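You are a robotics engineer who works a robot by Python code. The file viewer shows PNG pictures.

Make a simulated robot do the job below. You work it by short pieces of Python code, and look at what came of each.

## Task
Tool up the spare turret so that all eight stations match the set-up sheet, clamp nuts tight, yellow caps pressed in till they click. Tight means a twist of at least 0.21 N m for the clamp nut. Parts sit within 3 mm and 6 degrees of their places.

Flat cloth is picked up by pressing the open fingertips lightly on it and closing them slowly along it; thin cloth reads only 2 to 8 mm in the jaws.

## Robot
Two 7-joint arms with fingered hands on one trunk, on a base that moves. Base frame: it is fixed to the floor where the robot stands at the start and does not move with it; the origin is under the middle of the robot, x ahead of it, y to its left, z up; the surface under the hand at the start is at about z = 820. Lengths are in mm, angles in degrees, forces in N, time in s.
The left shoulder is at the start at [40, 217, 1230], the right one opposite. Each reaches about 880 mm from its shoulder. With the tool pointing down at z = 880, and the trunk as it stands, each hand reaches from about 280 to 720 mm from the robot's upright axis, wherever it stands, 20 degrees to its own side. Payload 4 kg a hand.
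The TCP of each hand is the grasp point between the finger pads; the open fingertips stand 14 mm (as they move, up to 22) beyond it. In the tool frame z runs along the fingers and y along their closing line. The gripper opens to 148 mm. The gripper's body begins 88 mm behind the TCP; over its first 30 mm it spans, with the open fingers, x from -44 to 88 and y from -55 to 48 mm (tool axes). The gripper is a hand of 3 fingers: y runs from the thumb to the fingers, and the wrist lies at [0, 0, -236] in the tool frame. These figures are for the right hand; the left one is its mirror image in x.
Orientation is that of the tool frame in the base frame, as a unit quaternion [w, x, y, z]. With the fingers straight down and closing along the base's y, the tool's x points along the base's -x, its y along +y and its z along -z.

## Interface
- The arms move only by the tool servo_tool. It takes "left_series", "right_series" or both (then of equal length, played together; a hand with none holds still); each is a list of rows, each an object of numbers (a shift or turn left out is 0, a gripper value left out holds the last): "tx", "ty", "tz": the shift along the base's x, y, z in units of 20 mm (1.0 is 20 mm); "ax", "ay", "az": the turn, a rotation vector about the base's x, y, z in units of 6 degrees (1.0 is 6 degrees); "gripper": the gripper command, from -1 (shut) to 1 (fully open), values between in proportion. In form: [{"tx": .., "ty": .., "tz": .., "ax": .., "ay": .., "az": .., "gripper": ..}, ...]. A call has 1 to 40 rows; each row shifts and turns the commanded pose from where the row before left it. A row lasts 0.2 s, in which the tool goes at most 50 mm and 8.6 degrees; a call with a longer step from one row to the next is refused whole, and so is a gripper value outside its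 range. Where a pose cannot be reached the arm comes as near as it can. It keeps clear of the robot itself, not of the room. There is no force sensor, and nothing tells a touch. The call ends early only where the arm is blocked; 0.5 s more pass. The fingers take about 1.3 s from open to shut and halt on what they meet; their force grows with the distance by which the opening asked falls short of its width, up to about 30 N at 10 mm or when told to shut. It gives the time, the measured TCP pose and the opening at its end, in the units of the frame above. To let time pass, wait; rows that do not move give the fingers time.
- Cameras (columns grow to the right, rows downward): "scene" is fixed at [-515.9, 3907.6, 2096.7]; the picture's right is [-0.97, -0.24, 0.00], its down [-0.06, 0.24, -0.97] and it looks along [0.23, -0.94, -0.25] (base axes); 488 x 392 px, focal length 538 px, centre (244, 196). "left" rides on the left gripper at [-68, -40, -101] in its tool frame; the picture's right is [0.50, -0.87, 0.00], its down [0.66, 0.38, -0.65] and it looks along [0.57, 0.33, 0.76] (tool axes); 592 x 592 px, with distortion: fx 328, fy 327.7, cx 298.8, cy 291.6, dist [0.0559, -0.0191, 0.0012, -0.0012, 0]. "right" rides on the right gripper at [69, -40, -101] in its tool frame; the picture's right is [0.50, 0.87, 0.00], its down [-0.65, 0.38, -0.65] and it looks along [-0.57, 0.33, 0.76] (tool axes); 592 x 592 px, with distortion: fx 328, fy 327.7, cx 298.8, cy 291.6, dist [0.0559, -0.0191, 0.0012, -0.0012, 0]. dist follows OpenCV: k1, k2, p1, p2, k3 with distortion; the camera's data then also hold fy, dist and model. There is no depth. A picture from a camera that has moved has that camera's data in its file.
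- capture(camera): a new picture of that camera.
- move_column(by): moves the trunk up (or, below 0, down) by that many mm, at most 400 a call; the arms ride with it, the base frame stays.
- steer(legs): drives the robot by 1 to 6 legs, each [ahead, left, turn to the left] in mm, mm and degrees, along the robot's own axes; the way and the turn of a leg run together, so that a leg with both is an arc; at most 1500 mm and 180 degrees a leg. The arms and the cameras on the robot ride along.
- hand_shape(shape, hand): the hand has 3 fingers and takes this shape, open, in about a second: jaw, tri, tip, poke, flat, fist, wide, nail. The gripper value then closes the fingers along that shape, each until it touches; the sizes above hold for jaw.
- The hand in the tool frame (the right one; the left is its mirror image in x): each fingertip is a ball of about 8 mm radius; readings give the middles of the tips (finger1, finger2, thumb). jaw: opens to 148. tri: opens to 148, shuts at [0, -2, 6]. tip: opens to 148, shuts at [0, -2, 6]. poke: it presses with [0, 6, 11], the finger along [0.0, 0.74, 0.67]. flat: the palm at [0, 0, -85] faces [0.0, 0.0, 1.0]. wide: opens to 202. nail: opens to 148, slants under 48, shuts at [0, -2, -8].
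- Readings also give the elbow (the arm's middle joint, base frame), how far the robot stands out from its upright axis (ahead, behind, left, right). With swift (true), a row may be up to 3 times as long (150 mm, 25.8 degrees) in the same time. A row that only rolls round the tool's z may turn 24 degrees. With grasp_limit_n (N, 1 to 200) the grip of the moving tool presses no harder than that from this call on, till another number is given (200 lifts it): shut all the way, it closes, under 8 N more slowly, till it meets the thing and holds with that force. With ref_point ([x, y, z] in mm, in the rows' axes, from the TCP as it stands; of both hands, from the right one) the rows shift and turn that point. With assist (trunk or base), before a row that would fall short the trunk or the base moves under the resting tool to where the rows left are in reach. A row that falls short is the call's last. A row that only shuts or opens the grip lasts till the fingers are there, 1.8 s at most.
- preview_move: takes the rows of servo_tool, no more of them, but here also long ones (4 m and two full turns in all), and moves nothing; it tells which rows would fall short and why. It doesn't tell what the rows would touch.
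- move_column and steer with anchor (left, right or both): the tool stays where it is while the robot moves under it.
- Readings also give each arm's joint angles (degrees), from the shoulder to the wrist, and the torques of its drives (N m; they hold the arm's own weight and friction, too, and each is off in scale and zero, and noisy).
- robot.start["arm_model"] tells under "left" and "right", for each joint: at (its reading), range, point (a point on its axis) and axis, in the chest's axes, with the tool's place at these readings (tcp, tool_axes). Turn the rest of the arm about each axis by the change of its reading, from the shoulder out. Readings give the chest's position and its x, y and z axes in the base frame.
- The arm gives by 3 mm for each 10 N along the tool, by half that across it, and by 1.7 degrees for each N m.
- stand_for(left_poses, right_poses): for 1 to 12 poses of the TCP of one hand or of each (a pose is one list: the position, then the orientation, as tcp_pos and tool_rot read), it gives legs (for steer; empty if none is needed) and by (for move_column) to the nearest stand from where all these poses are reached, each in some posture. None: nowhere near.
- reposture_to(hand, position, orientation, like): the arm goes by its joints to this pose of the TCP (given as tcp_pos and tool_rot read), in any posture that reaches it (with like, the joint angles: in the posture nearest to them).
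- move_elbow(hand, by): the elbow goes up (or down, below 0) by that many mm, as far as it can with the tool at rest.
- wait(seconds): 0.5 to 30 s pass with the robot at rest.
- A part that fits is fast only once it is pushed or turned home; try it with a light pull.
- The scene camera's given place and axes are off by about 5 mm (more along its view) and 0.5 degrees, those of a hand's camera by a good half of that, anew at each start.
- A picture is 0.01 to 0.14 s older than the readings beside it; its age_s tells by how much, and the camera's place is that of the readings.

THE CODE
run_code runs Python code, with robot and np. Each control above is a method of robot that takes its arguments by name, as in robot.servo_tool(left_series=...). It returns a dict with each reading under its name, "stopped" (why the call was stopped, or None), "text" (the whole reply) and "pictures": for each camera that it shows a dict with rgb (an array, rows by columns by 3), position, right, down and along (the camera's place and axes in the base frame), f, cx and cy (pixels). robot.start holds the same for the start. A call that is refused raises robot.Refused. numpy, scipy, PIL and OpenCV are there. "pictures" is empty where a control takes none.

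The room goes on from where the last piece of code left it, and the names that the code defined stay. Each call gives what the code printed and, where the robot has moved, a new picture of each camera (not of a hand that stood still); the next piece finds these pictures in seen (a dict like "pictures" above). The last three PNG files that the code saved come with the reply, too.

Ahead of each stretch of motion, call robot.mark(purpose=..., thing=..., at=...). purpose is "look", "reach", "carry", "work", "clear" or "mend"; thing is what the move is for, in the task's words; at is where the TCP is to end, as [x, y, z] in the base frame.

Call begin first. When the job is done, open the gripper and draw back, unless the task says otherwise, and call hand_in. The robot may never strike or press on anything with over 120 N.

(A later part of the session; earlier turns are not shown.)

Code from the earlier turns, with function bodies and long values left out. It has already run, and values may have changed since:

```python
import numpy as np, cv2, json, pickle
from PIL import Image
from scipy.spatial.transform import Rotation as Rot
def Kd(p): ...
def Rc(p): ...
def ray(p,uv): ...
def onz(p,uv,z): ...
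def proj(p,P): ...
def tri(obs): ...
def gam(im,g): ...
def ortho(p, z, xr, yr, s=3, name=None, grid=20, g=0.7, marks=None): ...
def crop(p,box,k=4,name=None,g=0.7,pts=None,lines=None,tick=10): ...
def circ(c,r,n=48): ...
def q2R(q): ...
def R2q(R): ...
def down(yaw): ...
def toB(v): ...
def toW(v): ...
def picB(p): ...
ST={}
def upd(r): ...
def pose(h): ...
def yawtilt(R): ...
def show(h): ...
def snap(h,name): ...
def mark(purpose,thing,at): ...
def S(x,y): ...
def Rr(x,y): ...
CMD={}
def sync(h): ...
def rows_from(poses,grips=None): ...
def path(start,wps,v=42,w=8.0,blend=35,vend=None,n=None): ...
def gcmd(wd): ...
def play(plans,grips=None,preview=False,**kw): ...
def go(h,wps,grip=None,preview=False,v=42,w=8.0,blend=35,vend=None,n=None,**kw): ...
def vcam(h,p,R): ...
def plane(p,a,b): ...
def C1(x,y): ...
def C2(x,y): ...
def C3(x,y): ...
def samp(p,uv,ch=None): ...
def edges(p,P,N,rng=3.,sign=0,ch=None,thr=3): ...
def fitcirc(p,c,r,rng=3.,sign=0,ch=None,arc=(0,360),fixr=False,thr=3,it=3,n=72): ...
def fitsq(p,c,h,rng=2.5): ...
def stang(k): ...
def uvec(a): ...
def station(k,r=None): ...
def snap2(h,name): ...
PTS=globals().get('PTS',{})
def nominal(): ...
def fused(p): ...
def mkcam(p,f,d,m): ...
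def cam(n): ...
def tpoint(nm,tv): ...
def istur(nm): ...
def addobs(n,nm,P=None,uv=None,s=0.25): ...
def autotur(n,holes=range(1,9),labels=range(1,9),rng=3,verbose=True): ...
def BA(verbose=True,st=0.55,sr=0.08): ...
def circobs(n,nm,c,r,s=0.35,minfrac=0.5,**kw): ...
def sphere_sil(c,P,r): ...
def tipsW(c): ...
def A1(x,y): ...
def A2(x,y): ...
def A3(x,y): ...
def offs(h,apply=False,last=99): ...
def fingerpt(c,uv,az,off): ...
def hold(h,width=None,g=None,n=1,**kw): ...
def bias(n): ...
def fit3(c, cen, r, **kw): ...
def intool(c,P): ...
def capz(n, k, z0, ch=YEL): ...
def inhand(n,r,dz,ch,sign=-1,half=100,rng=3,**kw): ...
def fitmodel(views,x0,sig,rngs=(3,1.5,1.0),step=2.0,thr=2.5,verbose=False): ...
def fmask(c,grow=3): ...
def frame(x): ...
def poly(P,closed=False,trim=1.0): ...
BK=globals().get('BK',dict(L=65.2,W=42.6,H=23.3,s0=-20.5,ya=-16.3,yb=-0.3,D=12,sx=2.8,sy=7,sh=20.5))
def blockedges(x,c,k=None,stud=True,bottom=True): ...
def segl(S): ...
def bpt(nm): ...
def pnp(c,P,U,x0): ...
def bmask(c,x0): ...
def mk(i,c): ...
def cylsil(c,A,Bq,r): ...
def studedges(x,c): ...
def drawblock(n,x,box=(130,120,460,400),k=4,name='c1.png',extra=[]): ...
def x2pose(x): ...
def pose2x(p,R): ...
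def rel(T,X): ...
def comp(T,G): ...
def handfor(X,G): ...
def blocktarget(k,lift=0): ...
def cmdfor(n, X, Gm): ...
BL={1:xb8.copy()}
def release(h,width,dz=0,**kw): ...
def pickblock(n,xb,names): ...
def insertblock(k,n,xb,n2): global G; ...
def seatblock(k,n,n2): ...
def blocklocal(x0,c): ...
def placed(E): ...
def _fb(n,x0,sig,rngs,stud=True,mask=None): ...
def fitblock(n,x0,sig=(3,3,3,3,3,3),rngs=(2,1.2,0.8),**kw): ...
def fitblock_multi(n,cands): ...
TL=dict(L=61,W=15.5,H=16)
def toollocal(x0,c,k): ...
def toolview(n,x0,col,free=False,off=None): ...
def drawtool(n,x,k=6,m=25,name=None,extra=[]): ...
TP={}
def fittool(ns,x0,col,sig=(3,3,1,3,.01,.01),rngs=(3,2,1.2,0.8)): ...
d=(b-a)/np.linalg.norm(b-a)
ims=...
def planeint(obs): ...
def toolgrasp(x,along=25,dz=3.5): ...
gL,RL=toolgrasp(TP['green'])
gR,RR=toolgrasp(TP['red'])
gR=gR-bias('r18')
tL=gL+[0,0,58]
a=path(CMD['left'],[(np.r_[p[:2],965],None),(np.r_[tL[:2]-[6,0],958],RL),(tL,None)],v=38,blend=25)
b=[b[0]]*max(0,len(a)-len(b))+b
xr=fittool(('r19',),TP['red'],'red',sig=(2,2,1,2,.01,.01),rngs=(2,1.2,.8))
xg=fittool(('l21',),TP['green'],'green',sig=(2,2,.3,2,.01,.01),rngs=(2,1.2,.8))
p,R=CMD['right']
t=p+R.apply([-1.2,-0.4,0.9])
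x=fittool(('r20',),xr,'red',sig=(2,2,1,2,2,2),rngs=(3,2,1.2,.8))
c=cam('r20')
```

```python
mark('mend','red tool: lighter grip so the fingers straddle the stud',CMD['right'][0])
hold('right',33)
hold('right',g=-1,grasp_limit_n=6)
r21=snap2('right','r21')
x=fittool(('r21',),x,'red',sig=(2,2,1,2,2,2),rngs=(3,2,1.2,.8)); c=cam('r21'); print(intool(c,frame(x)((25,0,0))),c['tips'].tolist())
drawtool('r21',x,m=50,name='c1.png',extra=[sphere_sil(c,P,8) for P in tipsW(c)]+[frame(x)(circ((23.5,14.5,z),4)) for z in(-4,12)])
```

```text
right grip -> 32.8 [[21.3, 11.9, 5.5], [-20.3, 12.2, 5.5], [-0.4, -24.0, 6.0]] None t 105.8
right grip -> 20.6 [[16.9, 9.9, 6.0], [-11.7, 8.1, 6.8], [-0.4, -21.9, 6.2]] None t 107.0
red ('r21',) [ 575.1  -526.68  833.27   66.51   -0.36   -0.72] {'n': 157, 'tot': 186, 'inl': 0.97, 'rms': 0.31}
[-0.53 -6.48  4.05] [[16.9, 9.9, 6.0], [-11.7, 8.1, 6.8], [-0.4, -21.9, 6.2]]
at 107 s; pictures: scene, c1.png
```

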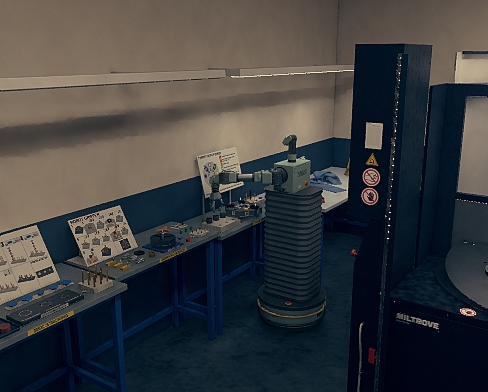

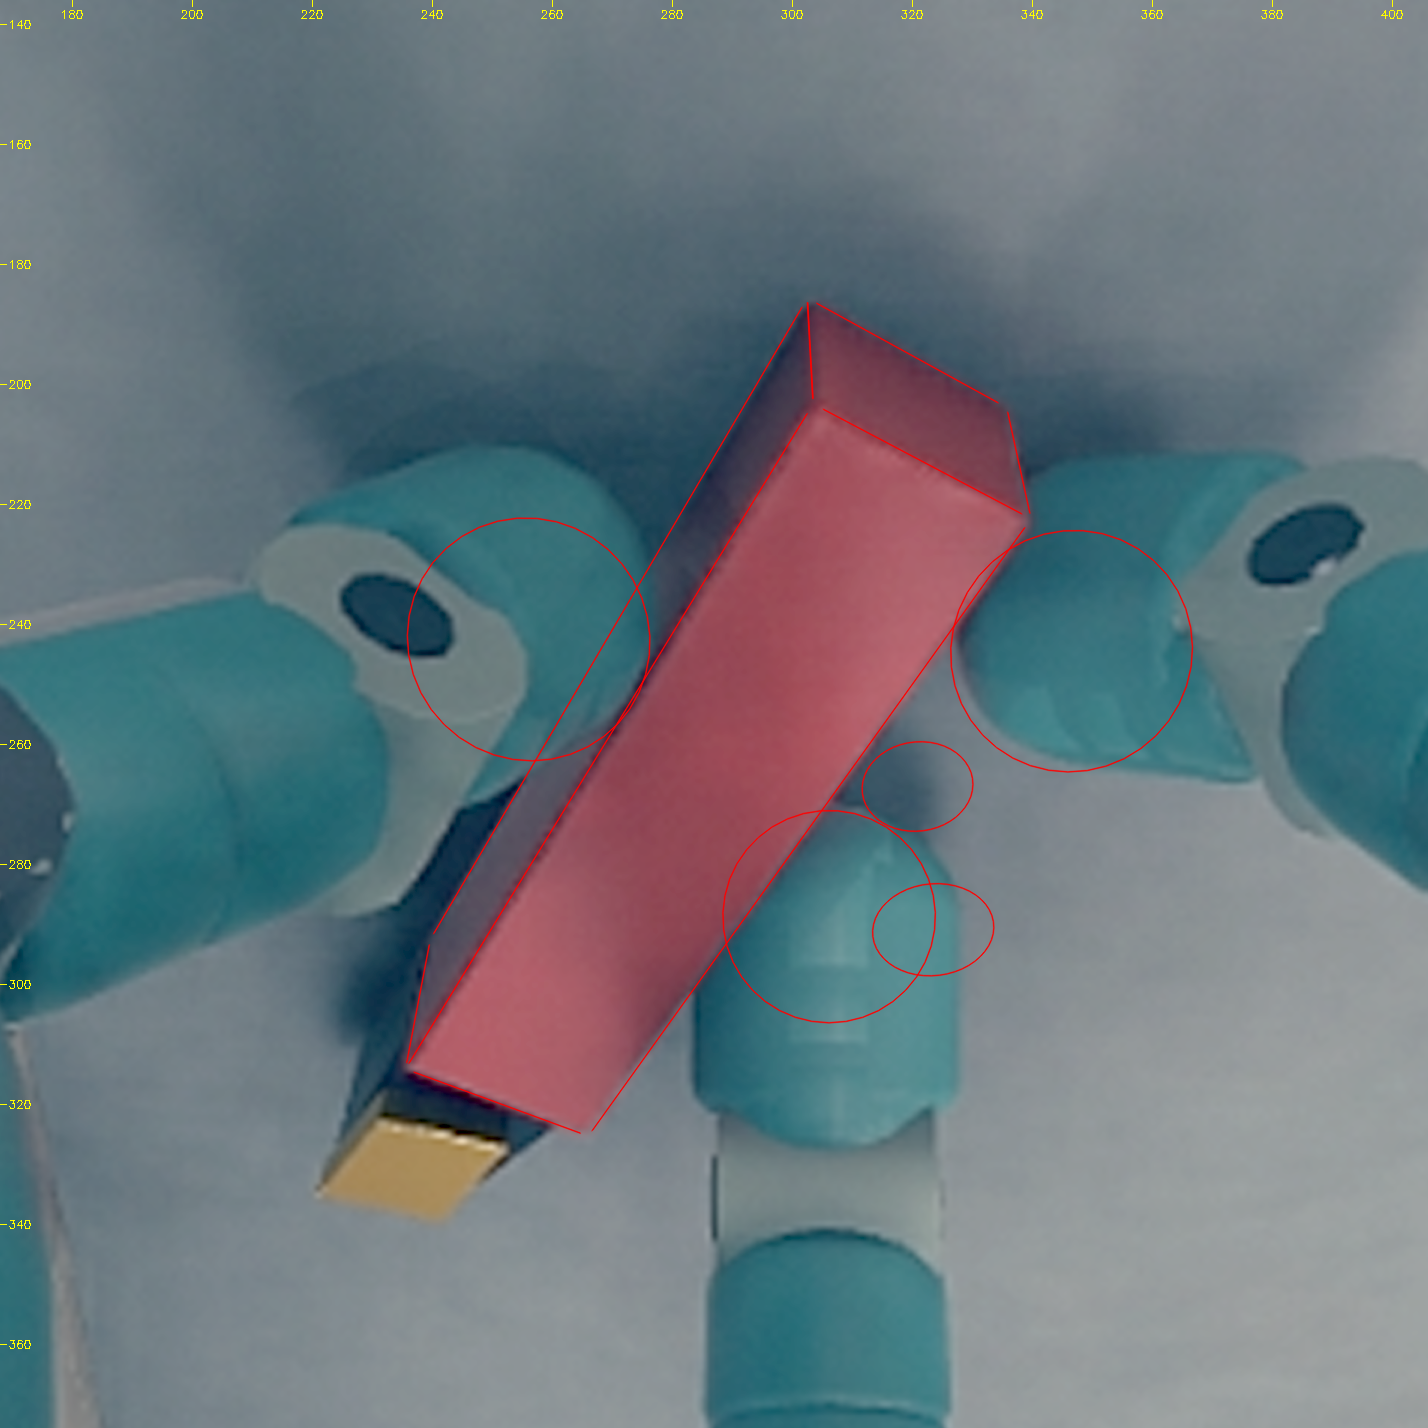

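```python
p,R=CMD['right']; G0=rel(c['T'],x2pose(x))
mark('carry','red tool to station 1',p+[0,0,20])
go('right',[(p+[0,0,20],None)],v=9,vend=0.7)
r22=snap2('right','r22'); c=cam('r22')
x=fittool(('r22',),pose2x(*comp(c['T'],G0)),'red',sig=(2,2,2,2,3,3),rngs=(3,2,1.2,.8)); print(intool(c,frame(x)((25,0,0))),c['tips'].tolist(),ST['right_gripper_width'])
drawtool('r22',x,m=50,name='c1.png',extra=[frame(x)(circ((22.5,14.5,z),4)) for z in(-4,12)])
```

```text
right 4 rows -> [ 580.15 -501.63  858.1 ] err [1.45 0.17 0.33] [ 0.16 -0.17 -0.17] w 17.8 t 108.3
red ('r22',) [ 576.39 -527.57  856.65   67.52    2.61    7.66] {'n': 119, 'tot': 186, 'inl': 0.97, 'rms': 0.3}
[-0.26 -7.3   4.69] [[9.9, 7.0, 3.8], [-5.7, 5.9, 4.6], [0.2, -20.8, 6.2]] 17.8
at 108 s; pictures: scene, right, c1.png
```

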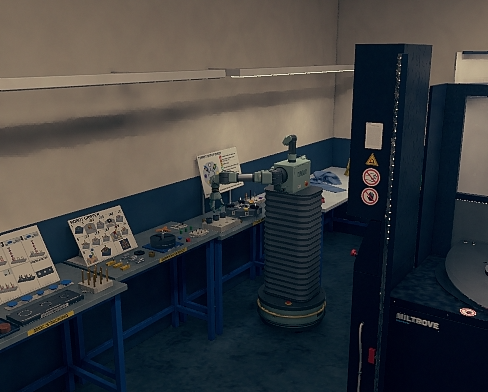

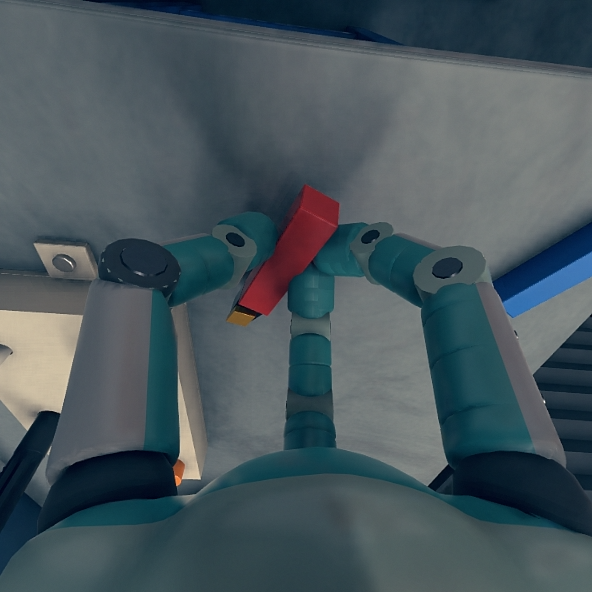

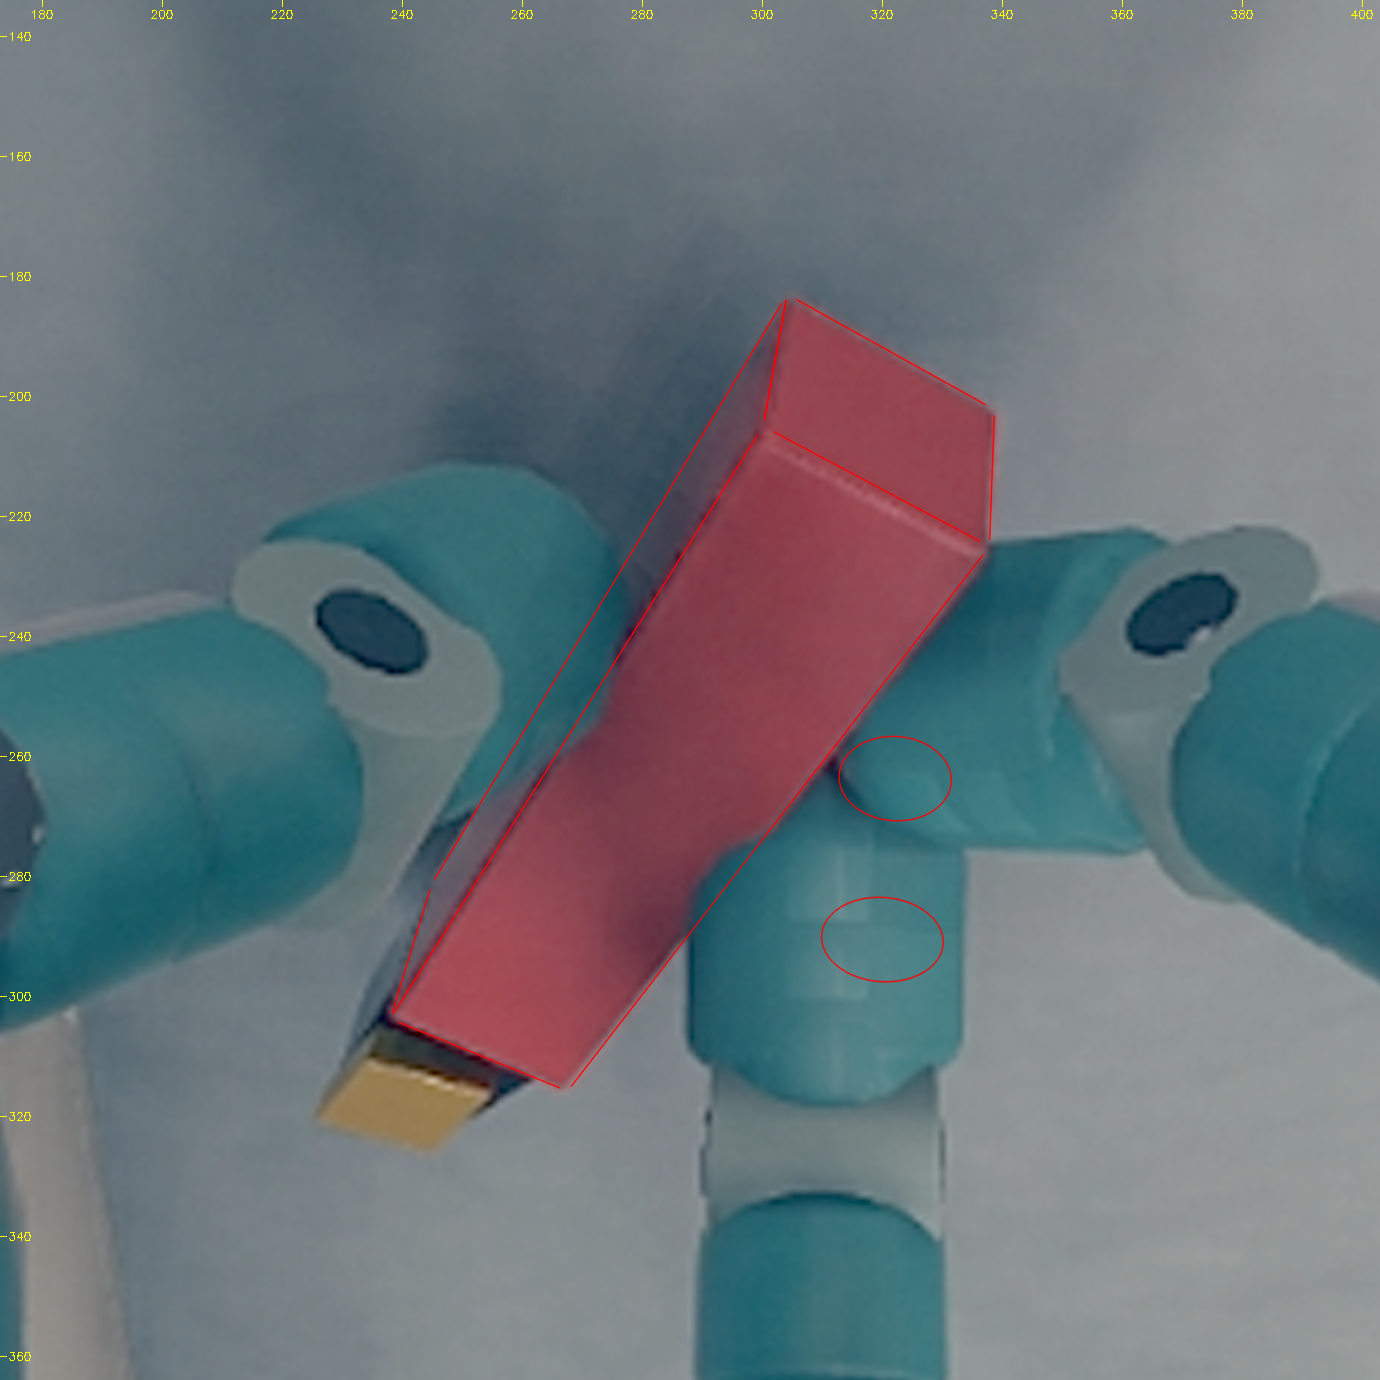

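```python
p,R=CMD['right']
mark('mend','red tool: set down and grip from the other side',p-[0,0,19])
go('right',[(p-[0,0,19.5],None)],v=9,vend=0.4)
release('right',52,grasp_limit_n=200)
def toolgrasp2(x,along=40,dz=2.6,off=6.5):
    return frame(np.r_[x[:4],0,0])((along,-off,dz)),down(x[3]+180)
x0=np.r_[575.6,-527,833.7,66.8,0,0]
g,Rg=toolgrasp2(x0); p,R=CMD['right']
ps=path(CMD['right'],[(p+[0,0,26],None)],v=16)
n=9
for i in range(1,n+1):
    s=i/n; s=0.5*(s+ (3*s*s-2*s**3))
    ps.append((p+[0,0,26]+(np.r_[g[:2],p[2]]-p)*s,Rot.from_euler('z',(x0[3]+180-yawtilt(R)[0])*s,degrees=True)*R))
print([round(np.degrees((b[1]*a[1].inv()).magnitude()),1) for a,b in zip(ps,ps[1:])])
# shifting rows may turn only 8.6 degrees, so shift while rising and roll on the spot
top=np.r_[g[:2],p[2]+28]
ps=path(CMD['right'],[(p+[0,0,16],None),(top,None)],v=16,blend=6)
tot=x0[3]+180-yawtilt(R)[0]; w=np.array([10,18,22,22,22,22,22,22,14,6.]); w=np.cumsum(w)/w.sum()*tot
ps+=[(top,Rot.from_euler('z',a,degrees=True)*R) for a in w]
play({'right':ps},preview=True)
```

```text
right 4 rows -> [ 579.09 -501.91  838.3 ] err [ 0.38 -0.11  0.03] [ 0.16 -0.01 -0.17] w 17.6 t 109.4
right grip -> 51.2 [[29.3, 16.8, 5.2], [-29.1, 16.9, 5.1], [0.3, -33.4, 5.9]] None t 110.8
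[np.float64(0.0), np.float64(0.0), np.float64(0.0), np.float64(0.0), np.float64(13.1), np.float64(18.3), np.float64(22.1), np.float64(24.3), np.float64(25.0), np.float64(24.3), np.float64(22.1), np.float64(18.3), np.float64(13.1)]
15 rows; every row is in reach
right fingertips at the last pose, as now bent (base frame): [[426.0, -658.0, 860.0], [386.0, -700.0, 860.0], [369.0, -644.0, 860.0]]
at 111 s; pictures: scene, right
```

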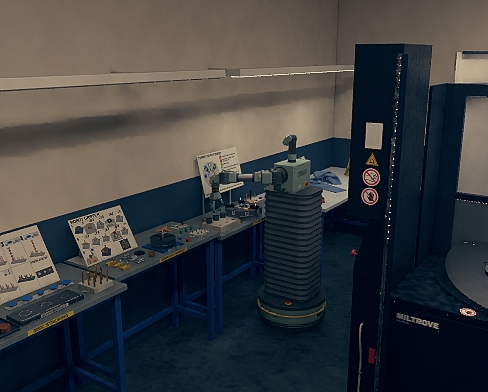

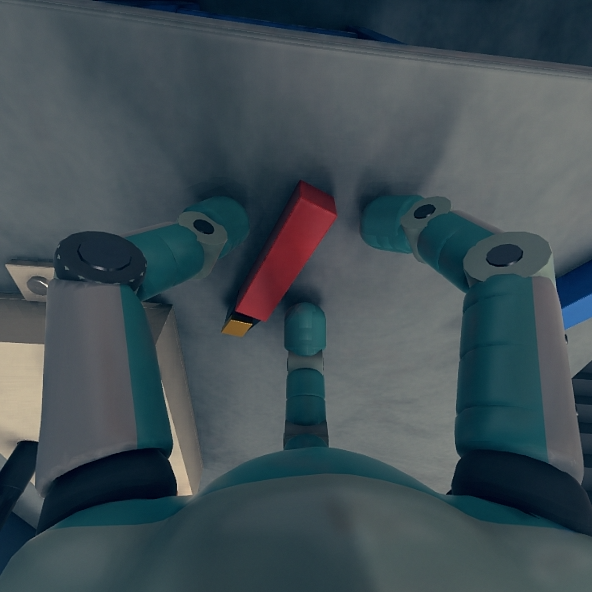

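```python
play({'right':ps},grips={'right':[None]*5+[gcmd(38)]*(len(ps)-5)})
r23=snap2('right','r23'); show('right'); c=cam('r23')
xr=fittool(('r23',),x0,'red',sig=(3,3,.5,3,.01,.01),rngs=(4,3,2,1.2,.8)); print(bias('r23'))
g,Rg=toolgrasp2(xr); print(g,np.linalg.norm(g[:2]-PTS['rkR_fr'][:2]),PTS['rkR_fr'])
crop(c,(130,100,480,340),4,'c1.png',lines=list(frame(xr)(toollocal(xr,c,TL)(TL['L'],TL['W']/2,TL['H']))),pts=[PTS['rkR_fr']])
```

```text
right 15 rows -> [ 597.42 -493.22  866.3 ] err [ 0.09 -0.42  0.03] [0.17 0.16 0.  ] w 37.9 t 114.2
right pos [ 597.42 -493.22  866.3 ] yaw,tilt (-113.2, array([-0.2,  0.2])) w 37.9 J [93.6, 61.6, -120.0, 82.6, -105.4, 75.0, -158.4] stop None t 114.2
red ('r23',) [ 577.58 -528.95  833.76   67.57   -0.      0.  ] {'n': 136, 'tot': 159, 'inl': 0.98, 'rms': 0.3}
[ 0.38 -0.44  0.2 ]
[ 598.85 -494.45  836.36] 57.184040562867 [ 644.27 -459.71  846.87]
at 114 s; pictures: scene, right, c1.png
```

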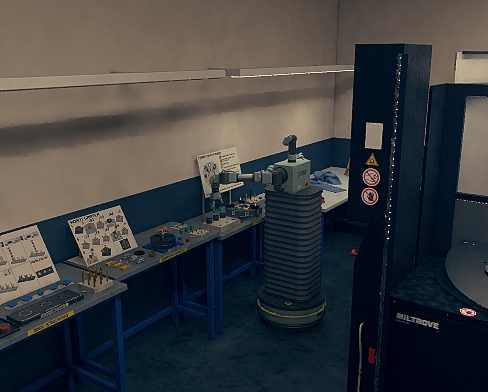

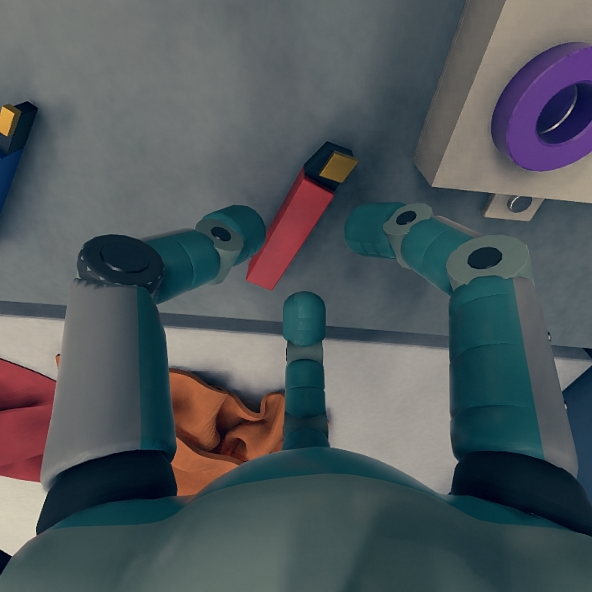

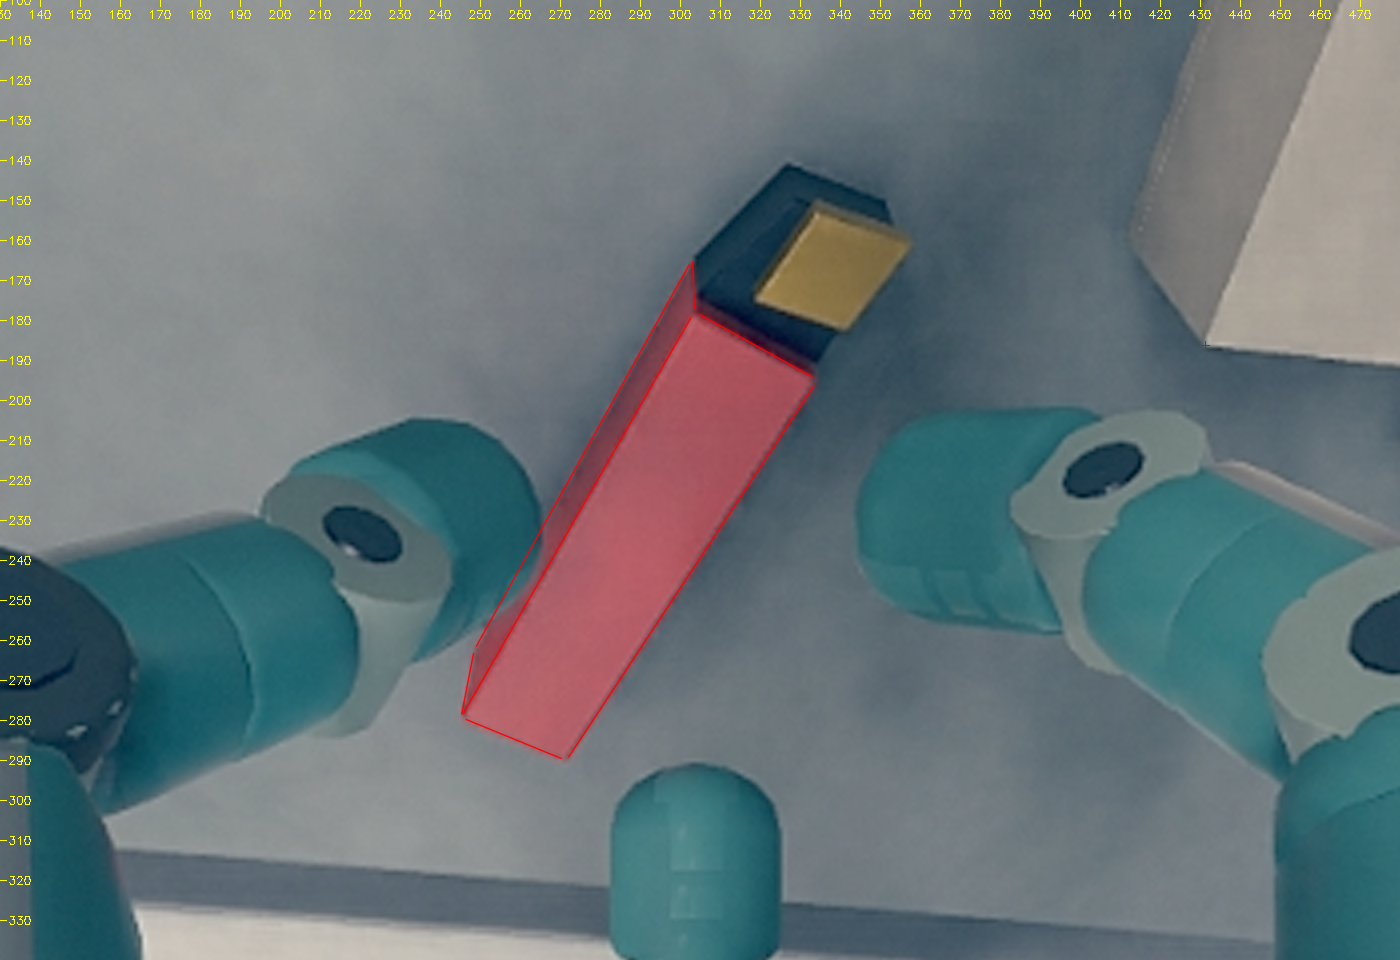

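```python
t=g-bias('r23')
mark('reach','red tool',t)
go('right',[(t+[0,0,18],Rg),(t,None)],v=14,blend=5)
hold('right',g=-1,grasp_limit_n=16)
r24=snap2('right','r24'); c=cam('r24')
x=fittool(('r24',),xr,'red',sig=(2,2,1,2,2,2),rngs=(3,2,1.2,.8)); print(intool(c,frame(x)((40,0,0))),c['tips'].tolist())
G0=rel(c['T'],x2pose(x)); p=CMD['right'][0]
mark('carry','red tool to station 1',p+[0,0,30])
go('right',[(p+[0,0,30],None)],v=14,vend=0.8)
r25=snap2('right','r25'); c=cam('r25')
x=fittool(('r25',),pose2x(*comp(c['T'],G0)),'red',sig=(2,2,2,2,3,3),rngs=(3,2,1.2,.8)); print(intool(c,frame(x)((40,0,0))),c['tips'].tolist(),ST['right_gripper_width'])
drawtool('r25',x,m=50,name='c1.png',extra=[frame(x)(circ((23.5,14.5,z),4)) for z in(-4,12)])
```

```text
right 4 rows -> [ 599.84 -494.03  836.1 ] err [ 1.37 -0.02 -0.06] [ 0.17  0.32 -0.43] w 37.9 t 115.5
right grip -> 19.8 [[16.1, 8.6, 4.5], [-10.0, 7.8, 6.8], [0.4, -22.3, 6.2]] None t 116.8
red ('r24',) [ 575.7  -528.94  834.02   66.44   -0.52    0.54] {'n': 130, 'tot': 159, 'inl': 0.96, 'rms': 0.3}
[-0.03 -7.39  3.15] [[16.1, 8.6, 4.5], [-10.0, 7.8, 6.8], [0.4, -22.3, 6.2]]
right 4 rows -> [ 599.91 -494.22  865.4 ] err [ 1.44 -0.21 -0.76] [0.17 0.32 0.23] w 19.3 t 118.2
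red ('r25',) [ 578.07 -529.06  864.53   69.38   -3.26    0.68] {'n': 104, 'tot': 159, 'inl': 0.93, 'rms': 0.38}
[ 0.71 -7.72  1.49] [[7.5, 5.7, 2.2], [-5.0, 5.5, 4.2], [0.2, -20.0, 5.9]] 19.3
at 118 s; pictures: scene, right, c1.png
```

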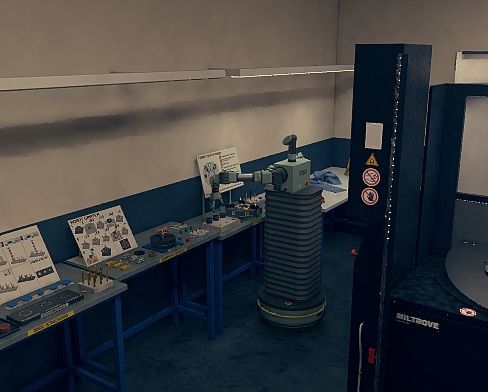

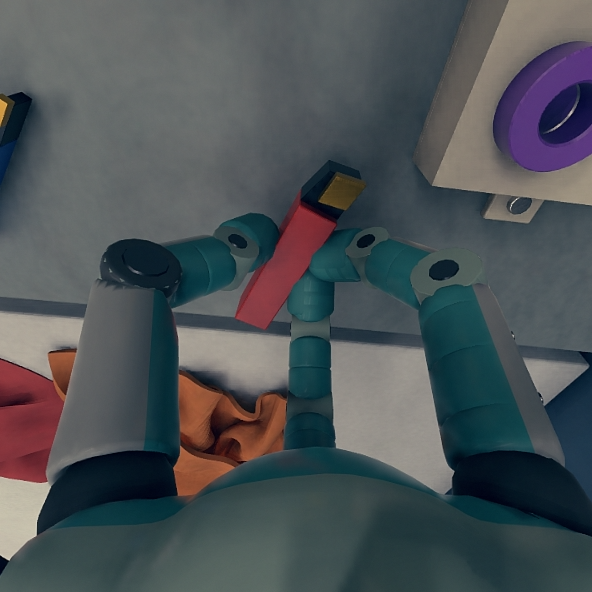

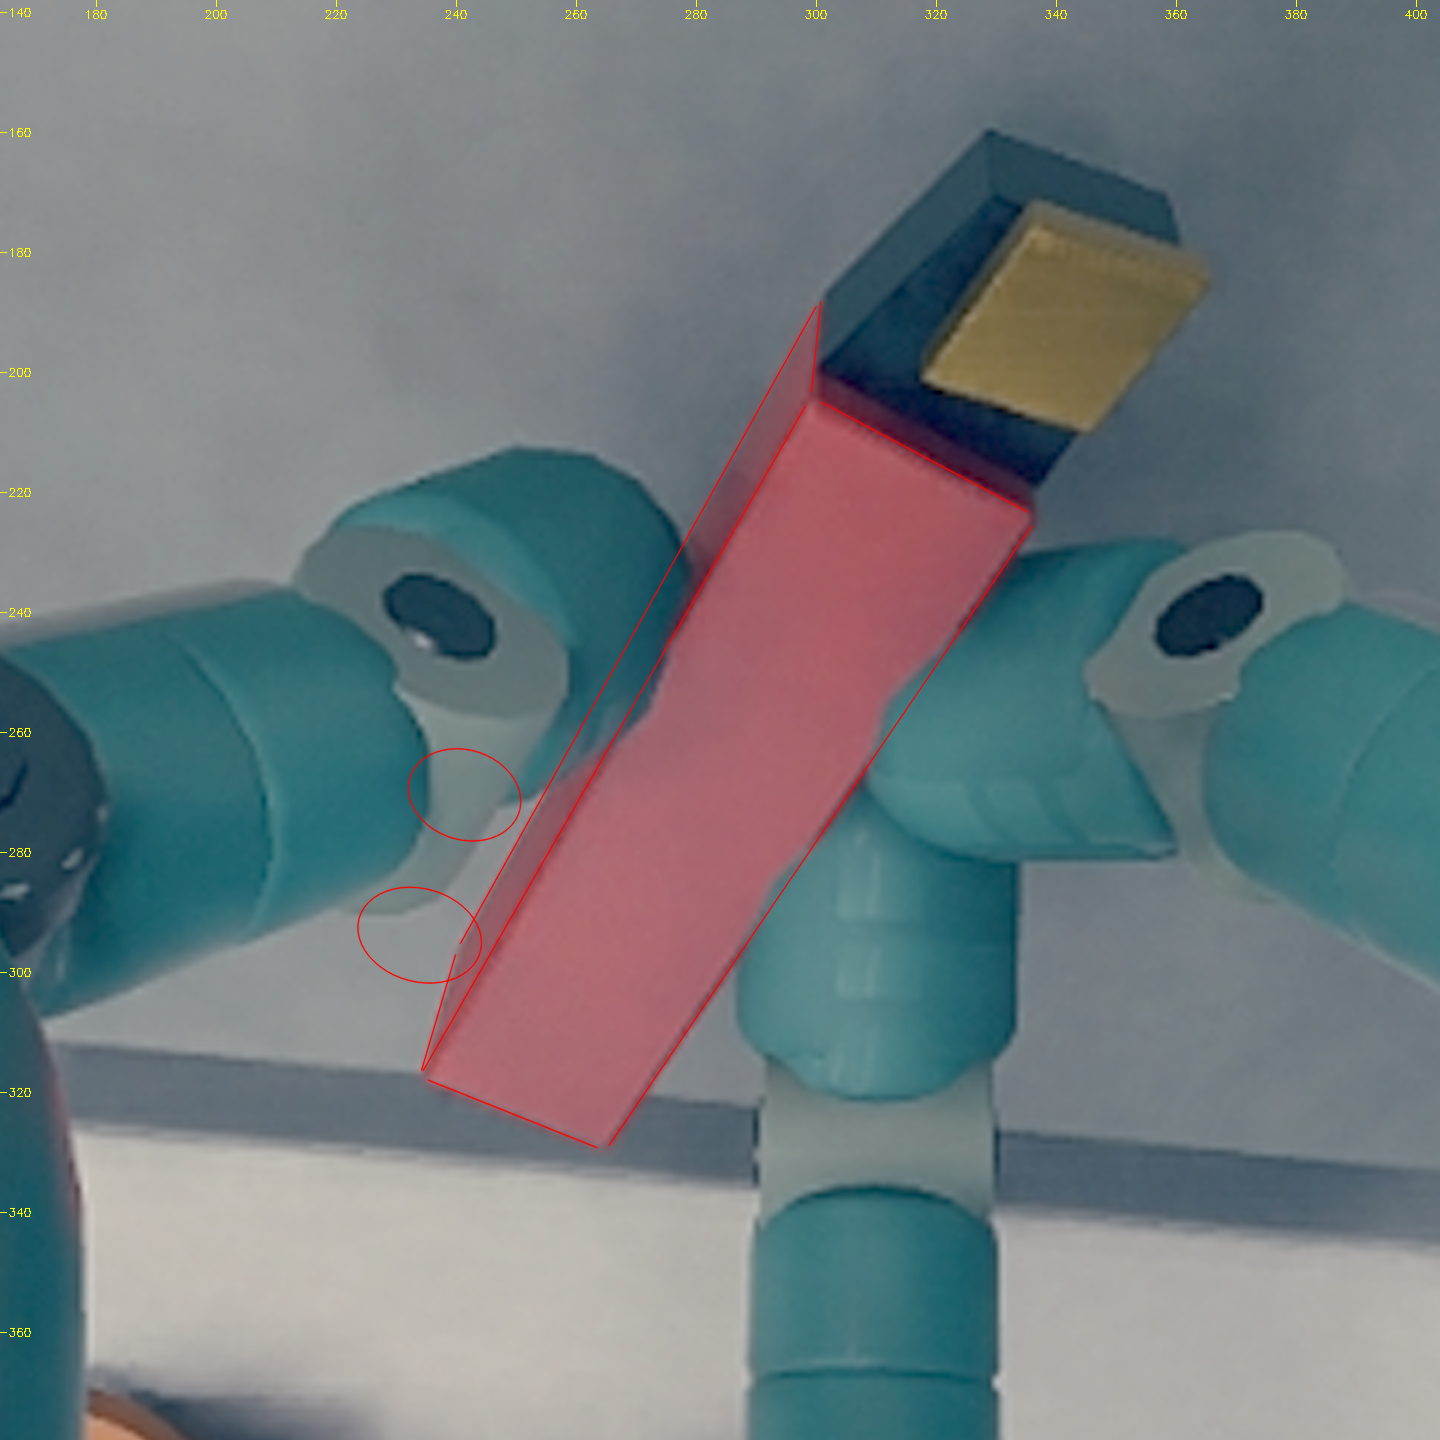

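```python
def slottarget(xb,lift=0,gap=0.0):
    P,R=x2pose(np.r_[xb[:4],0,0]); return P+R.apply([BK['s0']+gap,(BK['ya']+BK['yb'])/2,TL['H']-8.1+lift]),R
G=rel(c['T'],x2pose(x)); p,R=CMD['right']
tp,tR_=handfor(slottarget(BL[1],33,1.5),G); print(tp,yawtilt(tR_))
def turnpath(R0,R1,total,fr):
    # orientations between R0 and R1 that go the long way round about the vertical
    y0=yawtilt(R0)[0]; A=Rot.from_euler('z',total,degrees=True)
    res=(R1*(A*R0).inv()).as_rotvec()
    return [Rot.from_rotvec(res*f)*Rot.from_euler('z',total*f,degrees=True)*R0 for f in fr]
tot=((yawtilt(tR_)[0]-yawtilt(R)[0])%360)-360; print(tot)
Rs=turnpath(R,tR_,tot,[0.12,0.55,0.97,1])
a=np.r_[p[:2]+[-12,30],tp[2]+8]; b=tp+[0,-8,8]
wps=[(a,Rs[0]),((a+b)/2,Rs[1]),(b,Rs[2]),(tp,Rs[3])]
go('right',wps,w=8.4,preview=True)
```

```text
[449.23  -6.11 953.92] (-1.6, array([-0.7, -3.6]))
-249.2
32 rows; every row is in reach
right fingertips at the last pose, as now bent (base frame): [[417.0, -151.0, 951.0], [428.0, -156.0, 949.0], [414.0, -178.0, 949.0]]
at 118 s; pictures: scene
```

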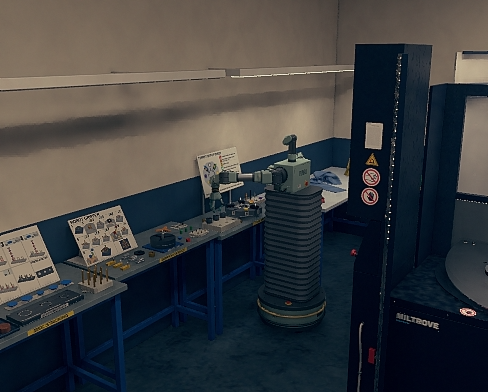

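```python
mark('carry','red tool to station 1',tp)
go('right',wps,w=8.4)
r26=snap2('right','r26'); autotur('r26'); BA(0); c=cam('r26'); show('right')
x0=pose2x(*comp(c['T'],G))
x=fittool(('r26',),x0,'red',sig=(2,2,2,2,3,3),rngs=(3,2,1.2,.8)); print('pred',x0,'target',pose2x(*slottarget(BL[1],33,1.5)),c['tips'].tolist(),bias('r26'))
crop(c,(160,100,440,380),5,'c1.png',g=0.5,lines=list(frame(x)(toollocal(x,c,TL)(TL['L'],TL['W']/2,TL['H'])))+list(frame(BL[1])(blocklocal(BL[1],c))))
```

```text
right 32 rows -> [450.83  -5.97 954.3 ] err [1.6  0.14 0.38] [-0.26  0.08  0.43] w 19.3 t 125.8
r26 turret marks ['H2', 'L6', 'L7']
right pos [450.83  -5.97 954.3 ] yaw,tilt (-1.2, array([-0.8, -3.8])) w 19.3 J [76.1, 8.1, -82.8, 117.9, -146.3, 131.7, 151.7] stop None t 125.8
red ('r26',) [ 489.23  -12.89  953.77 -178.57    1.64    0.81] {'n': 105, 'tot': 159, 'inl': 0.89, 'rms': 0.42}
pred [ 489.63  -13.02  953.24 -179.6     0.27   -0.11] target [488.28 -13.9  952.92 179.98   0.     0.  ] [[7.7, 4.9, 3.2], [-4.0, 5.1, 4.4], [0.1, -20.8, 5.7]] [1.3  0.6  0.35]
at 126 s; pictures: scene, right, c1.png
```

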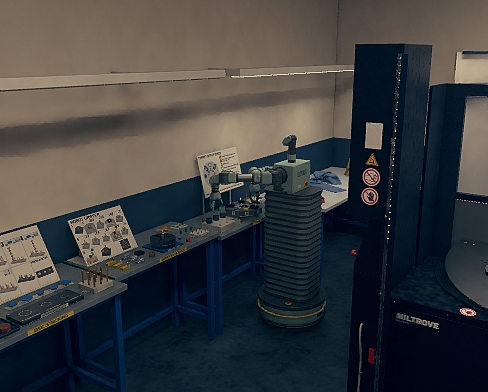

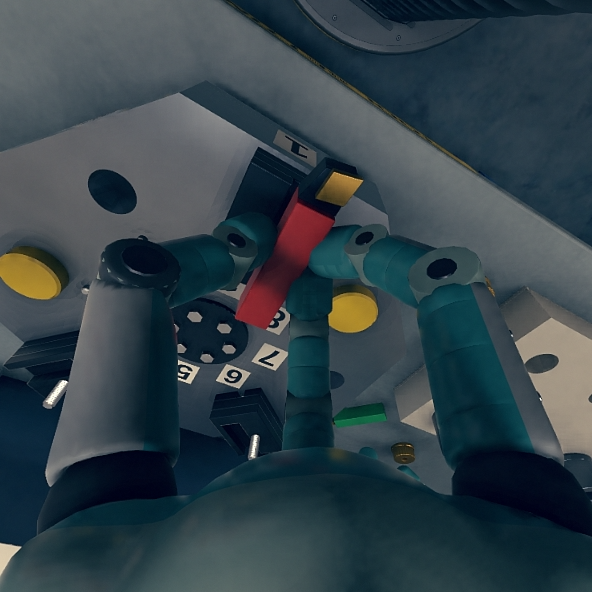

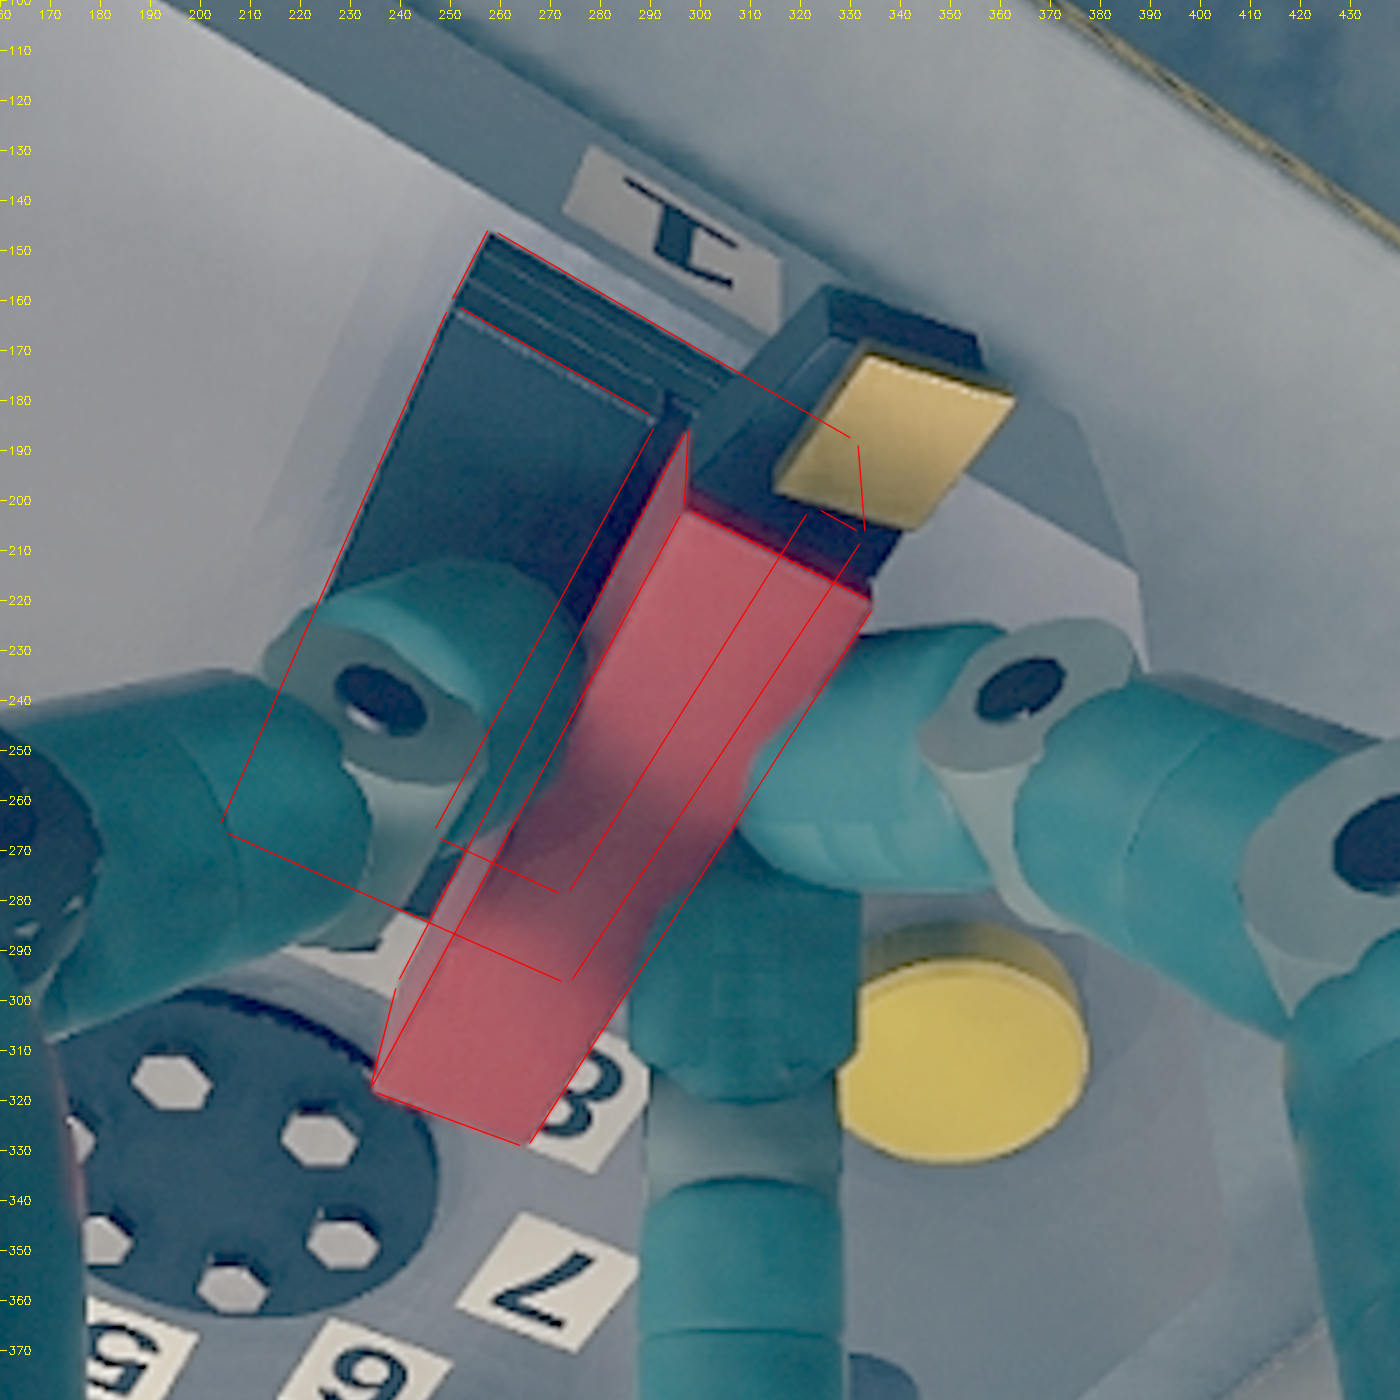

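```python
G=rel(c['T'],x2pose(x))
w1=cmdfor('r26',slottarget(BL[1],27,1.5),G); w2=cmdfor('r26',slottarget(BL[1],10.5,1.5),G)
mark('carry','red tool into the slot of station 1',w2[0])
go('right',[w1,w2],v=9,w=3,blend=0)
r27=snap2('right','r27'); autotur('r27'); BA(0); c=cam('r27')
x0=pose2x(*comp(c['T'],G))
x=fittool(('r27',),x0,'red',sig=(1,1,1,1,1,1),rngs=(1.5,1.2,.8)); print('pred',x0,'target',pose2x(*slottarget(BL[1],10.5,1.5)),bias('r27'))
def toolmask(c,x):
    m=np.zeros((592,592),np.uint8); T=frame(x)
    P=[(a,b,z) for a in(0,TL['L']+20) for b in(-9,9.5) for z in(0.5,-16.5)]
    cv2.fillConvexPoly(m,cv2.convexHull(proj(c,T(P)).astype(np.int32)),1); return m>0
xb=fitblock('r27',BL[1],sig=(1,1,.3,.5,.05,.05),rngs=(1.2,.8),stud=False,mask=toolmask(c,x)); print(BL[1])
crop(c,(160,100,440,380),5,'c1.png',g=0.5,lines=list(frame(x)(toollocal(x,c,TL)(TL['L'],TL['W']/2,TL['H'])))+list(frame(xb)(blocklocal(xb,c))))
```

```text
right 5 rows -> [449.82  -6.12 930.6 ] err [ 1.33  0.04 -0.76] [0.03 0.21 0.11] w 19.3 t 127.2
r27 turret marks ['H2', 'L6', 'L7', 'L8']
red ('r27',) [488.2  -14.35 929.32 179.82  -0.3   -0.16] {'n': 105, 'tot': 159, 'inl': 0.93, 'rms': 0.39}
pred [488.19 -14.49 929.42 179.69  -0.27  -0.1 ] target [488.28 -13.9  930.42 179.98   0.     0.  ] [ 1.26  0.19 -0.54]
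r27 block [ 468.53  -21.09  912.43 -179.71    0.11   -0.12] {'n': 68, 'tot': 257, 'inl': 0.99, 'rms': 0.19}
[ 468.48  -21.42  912.42 -180.02    0.12   -0.13]
at 127 s; pictures: scene, right, c1.png
```

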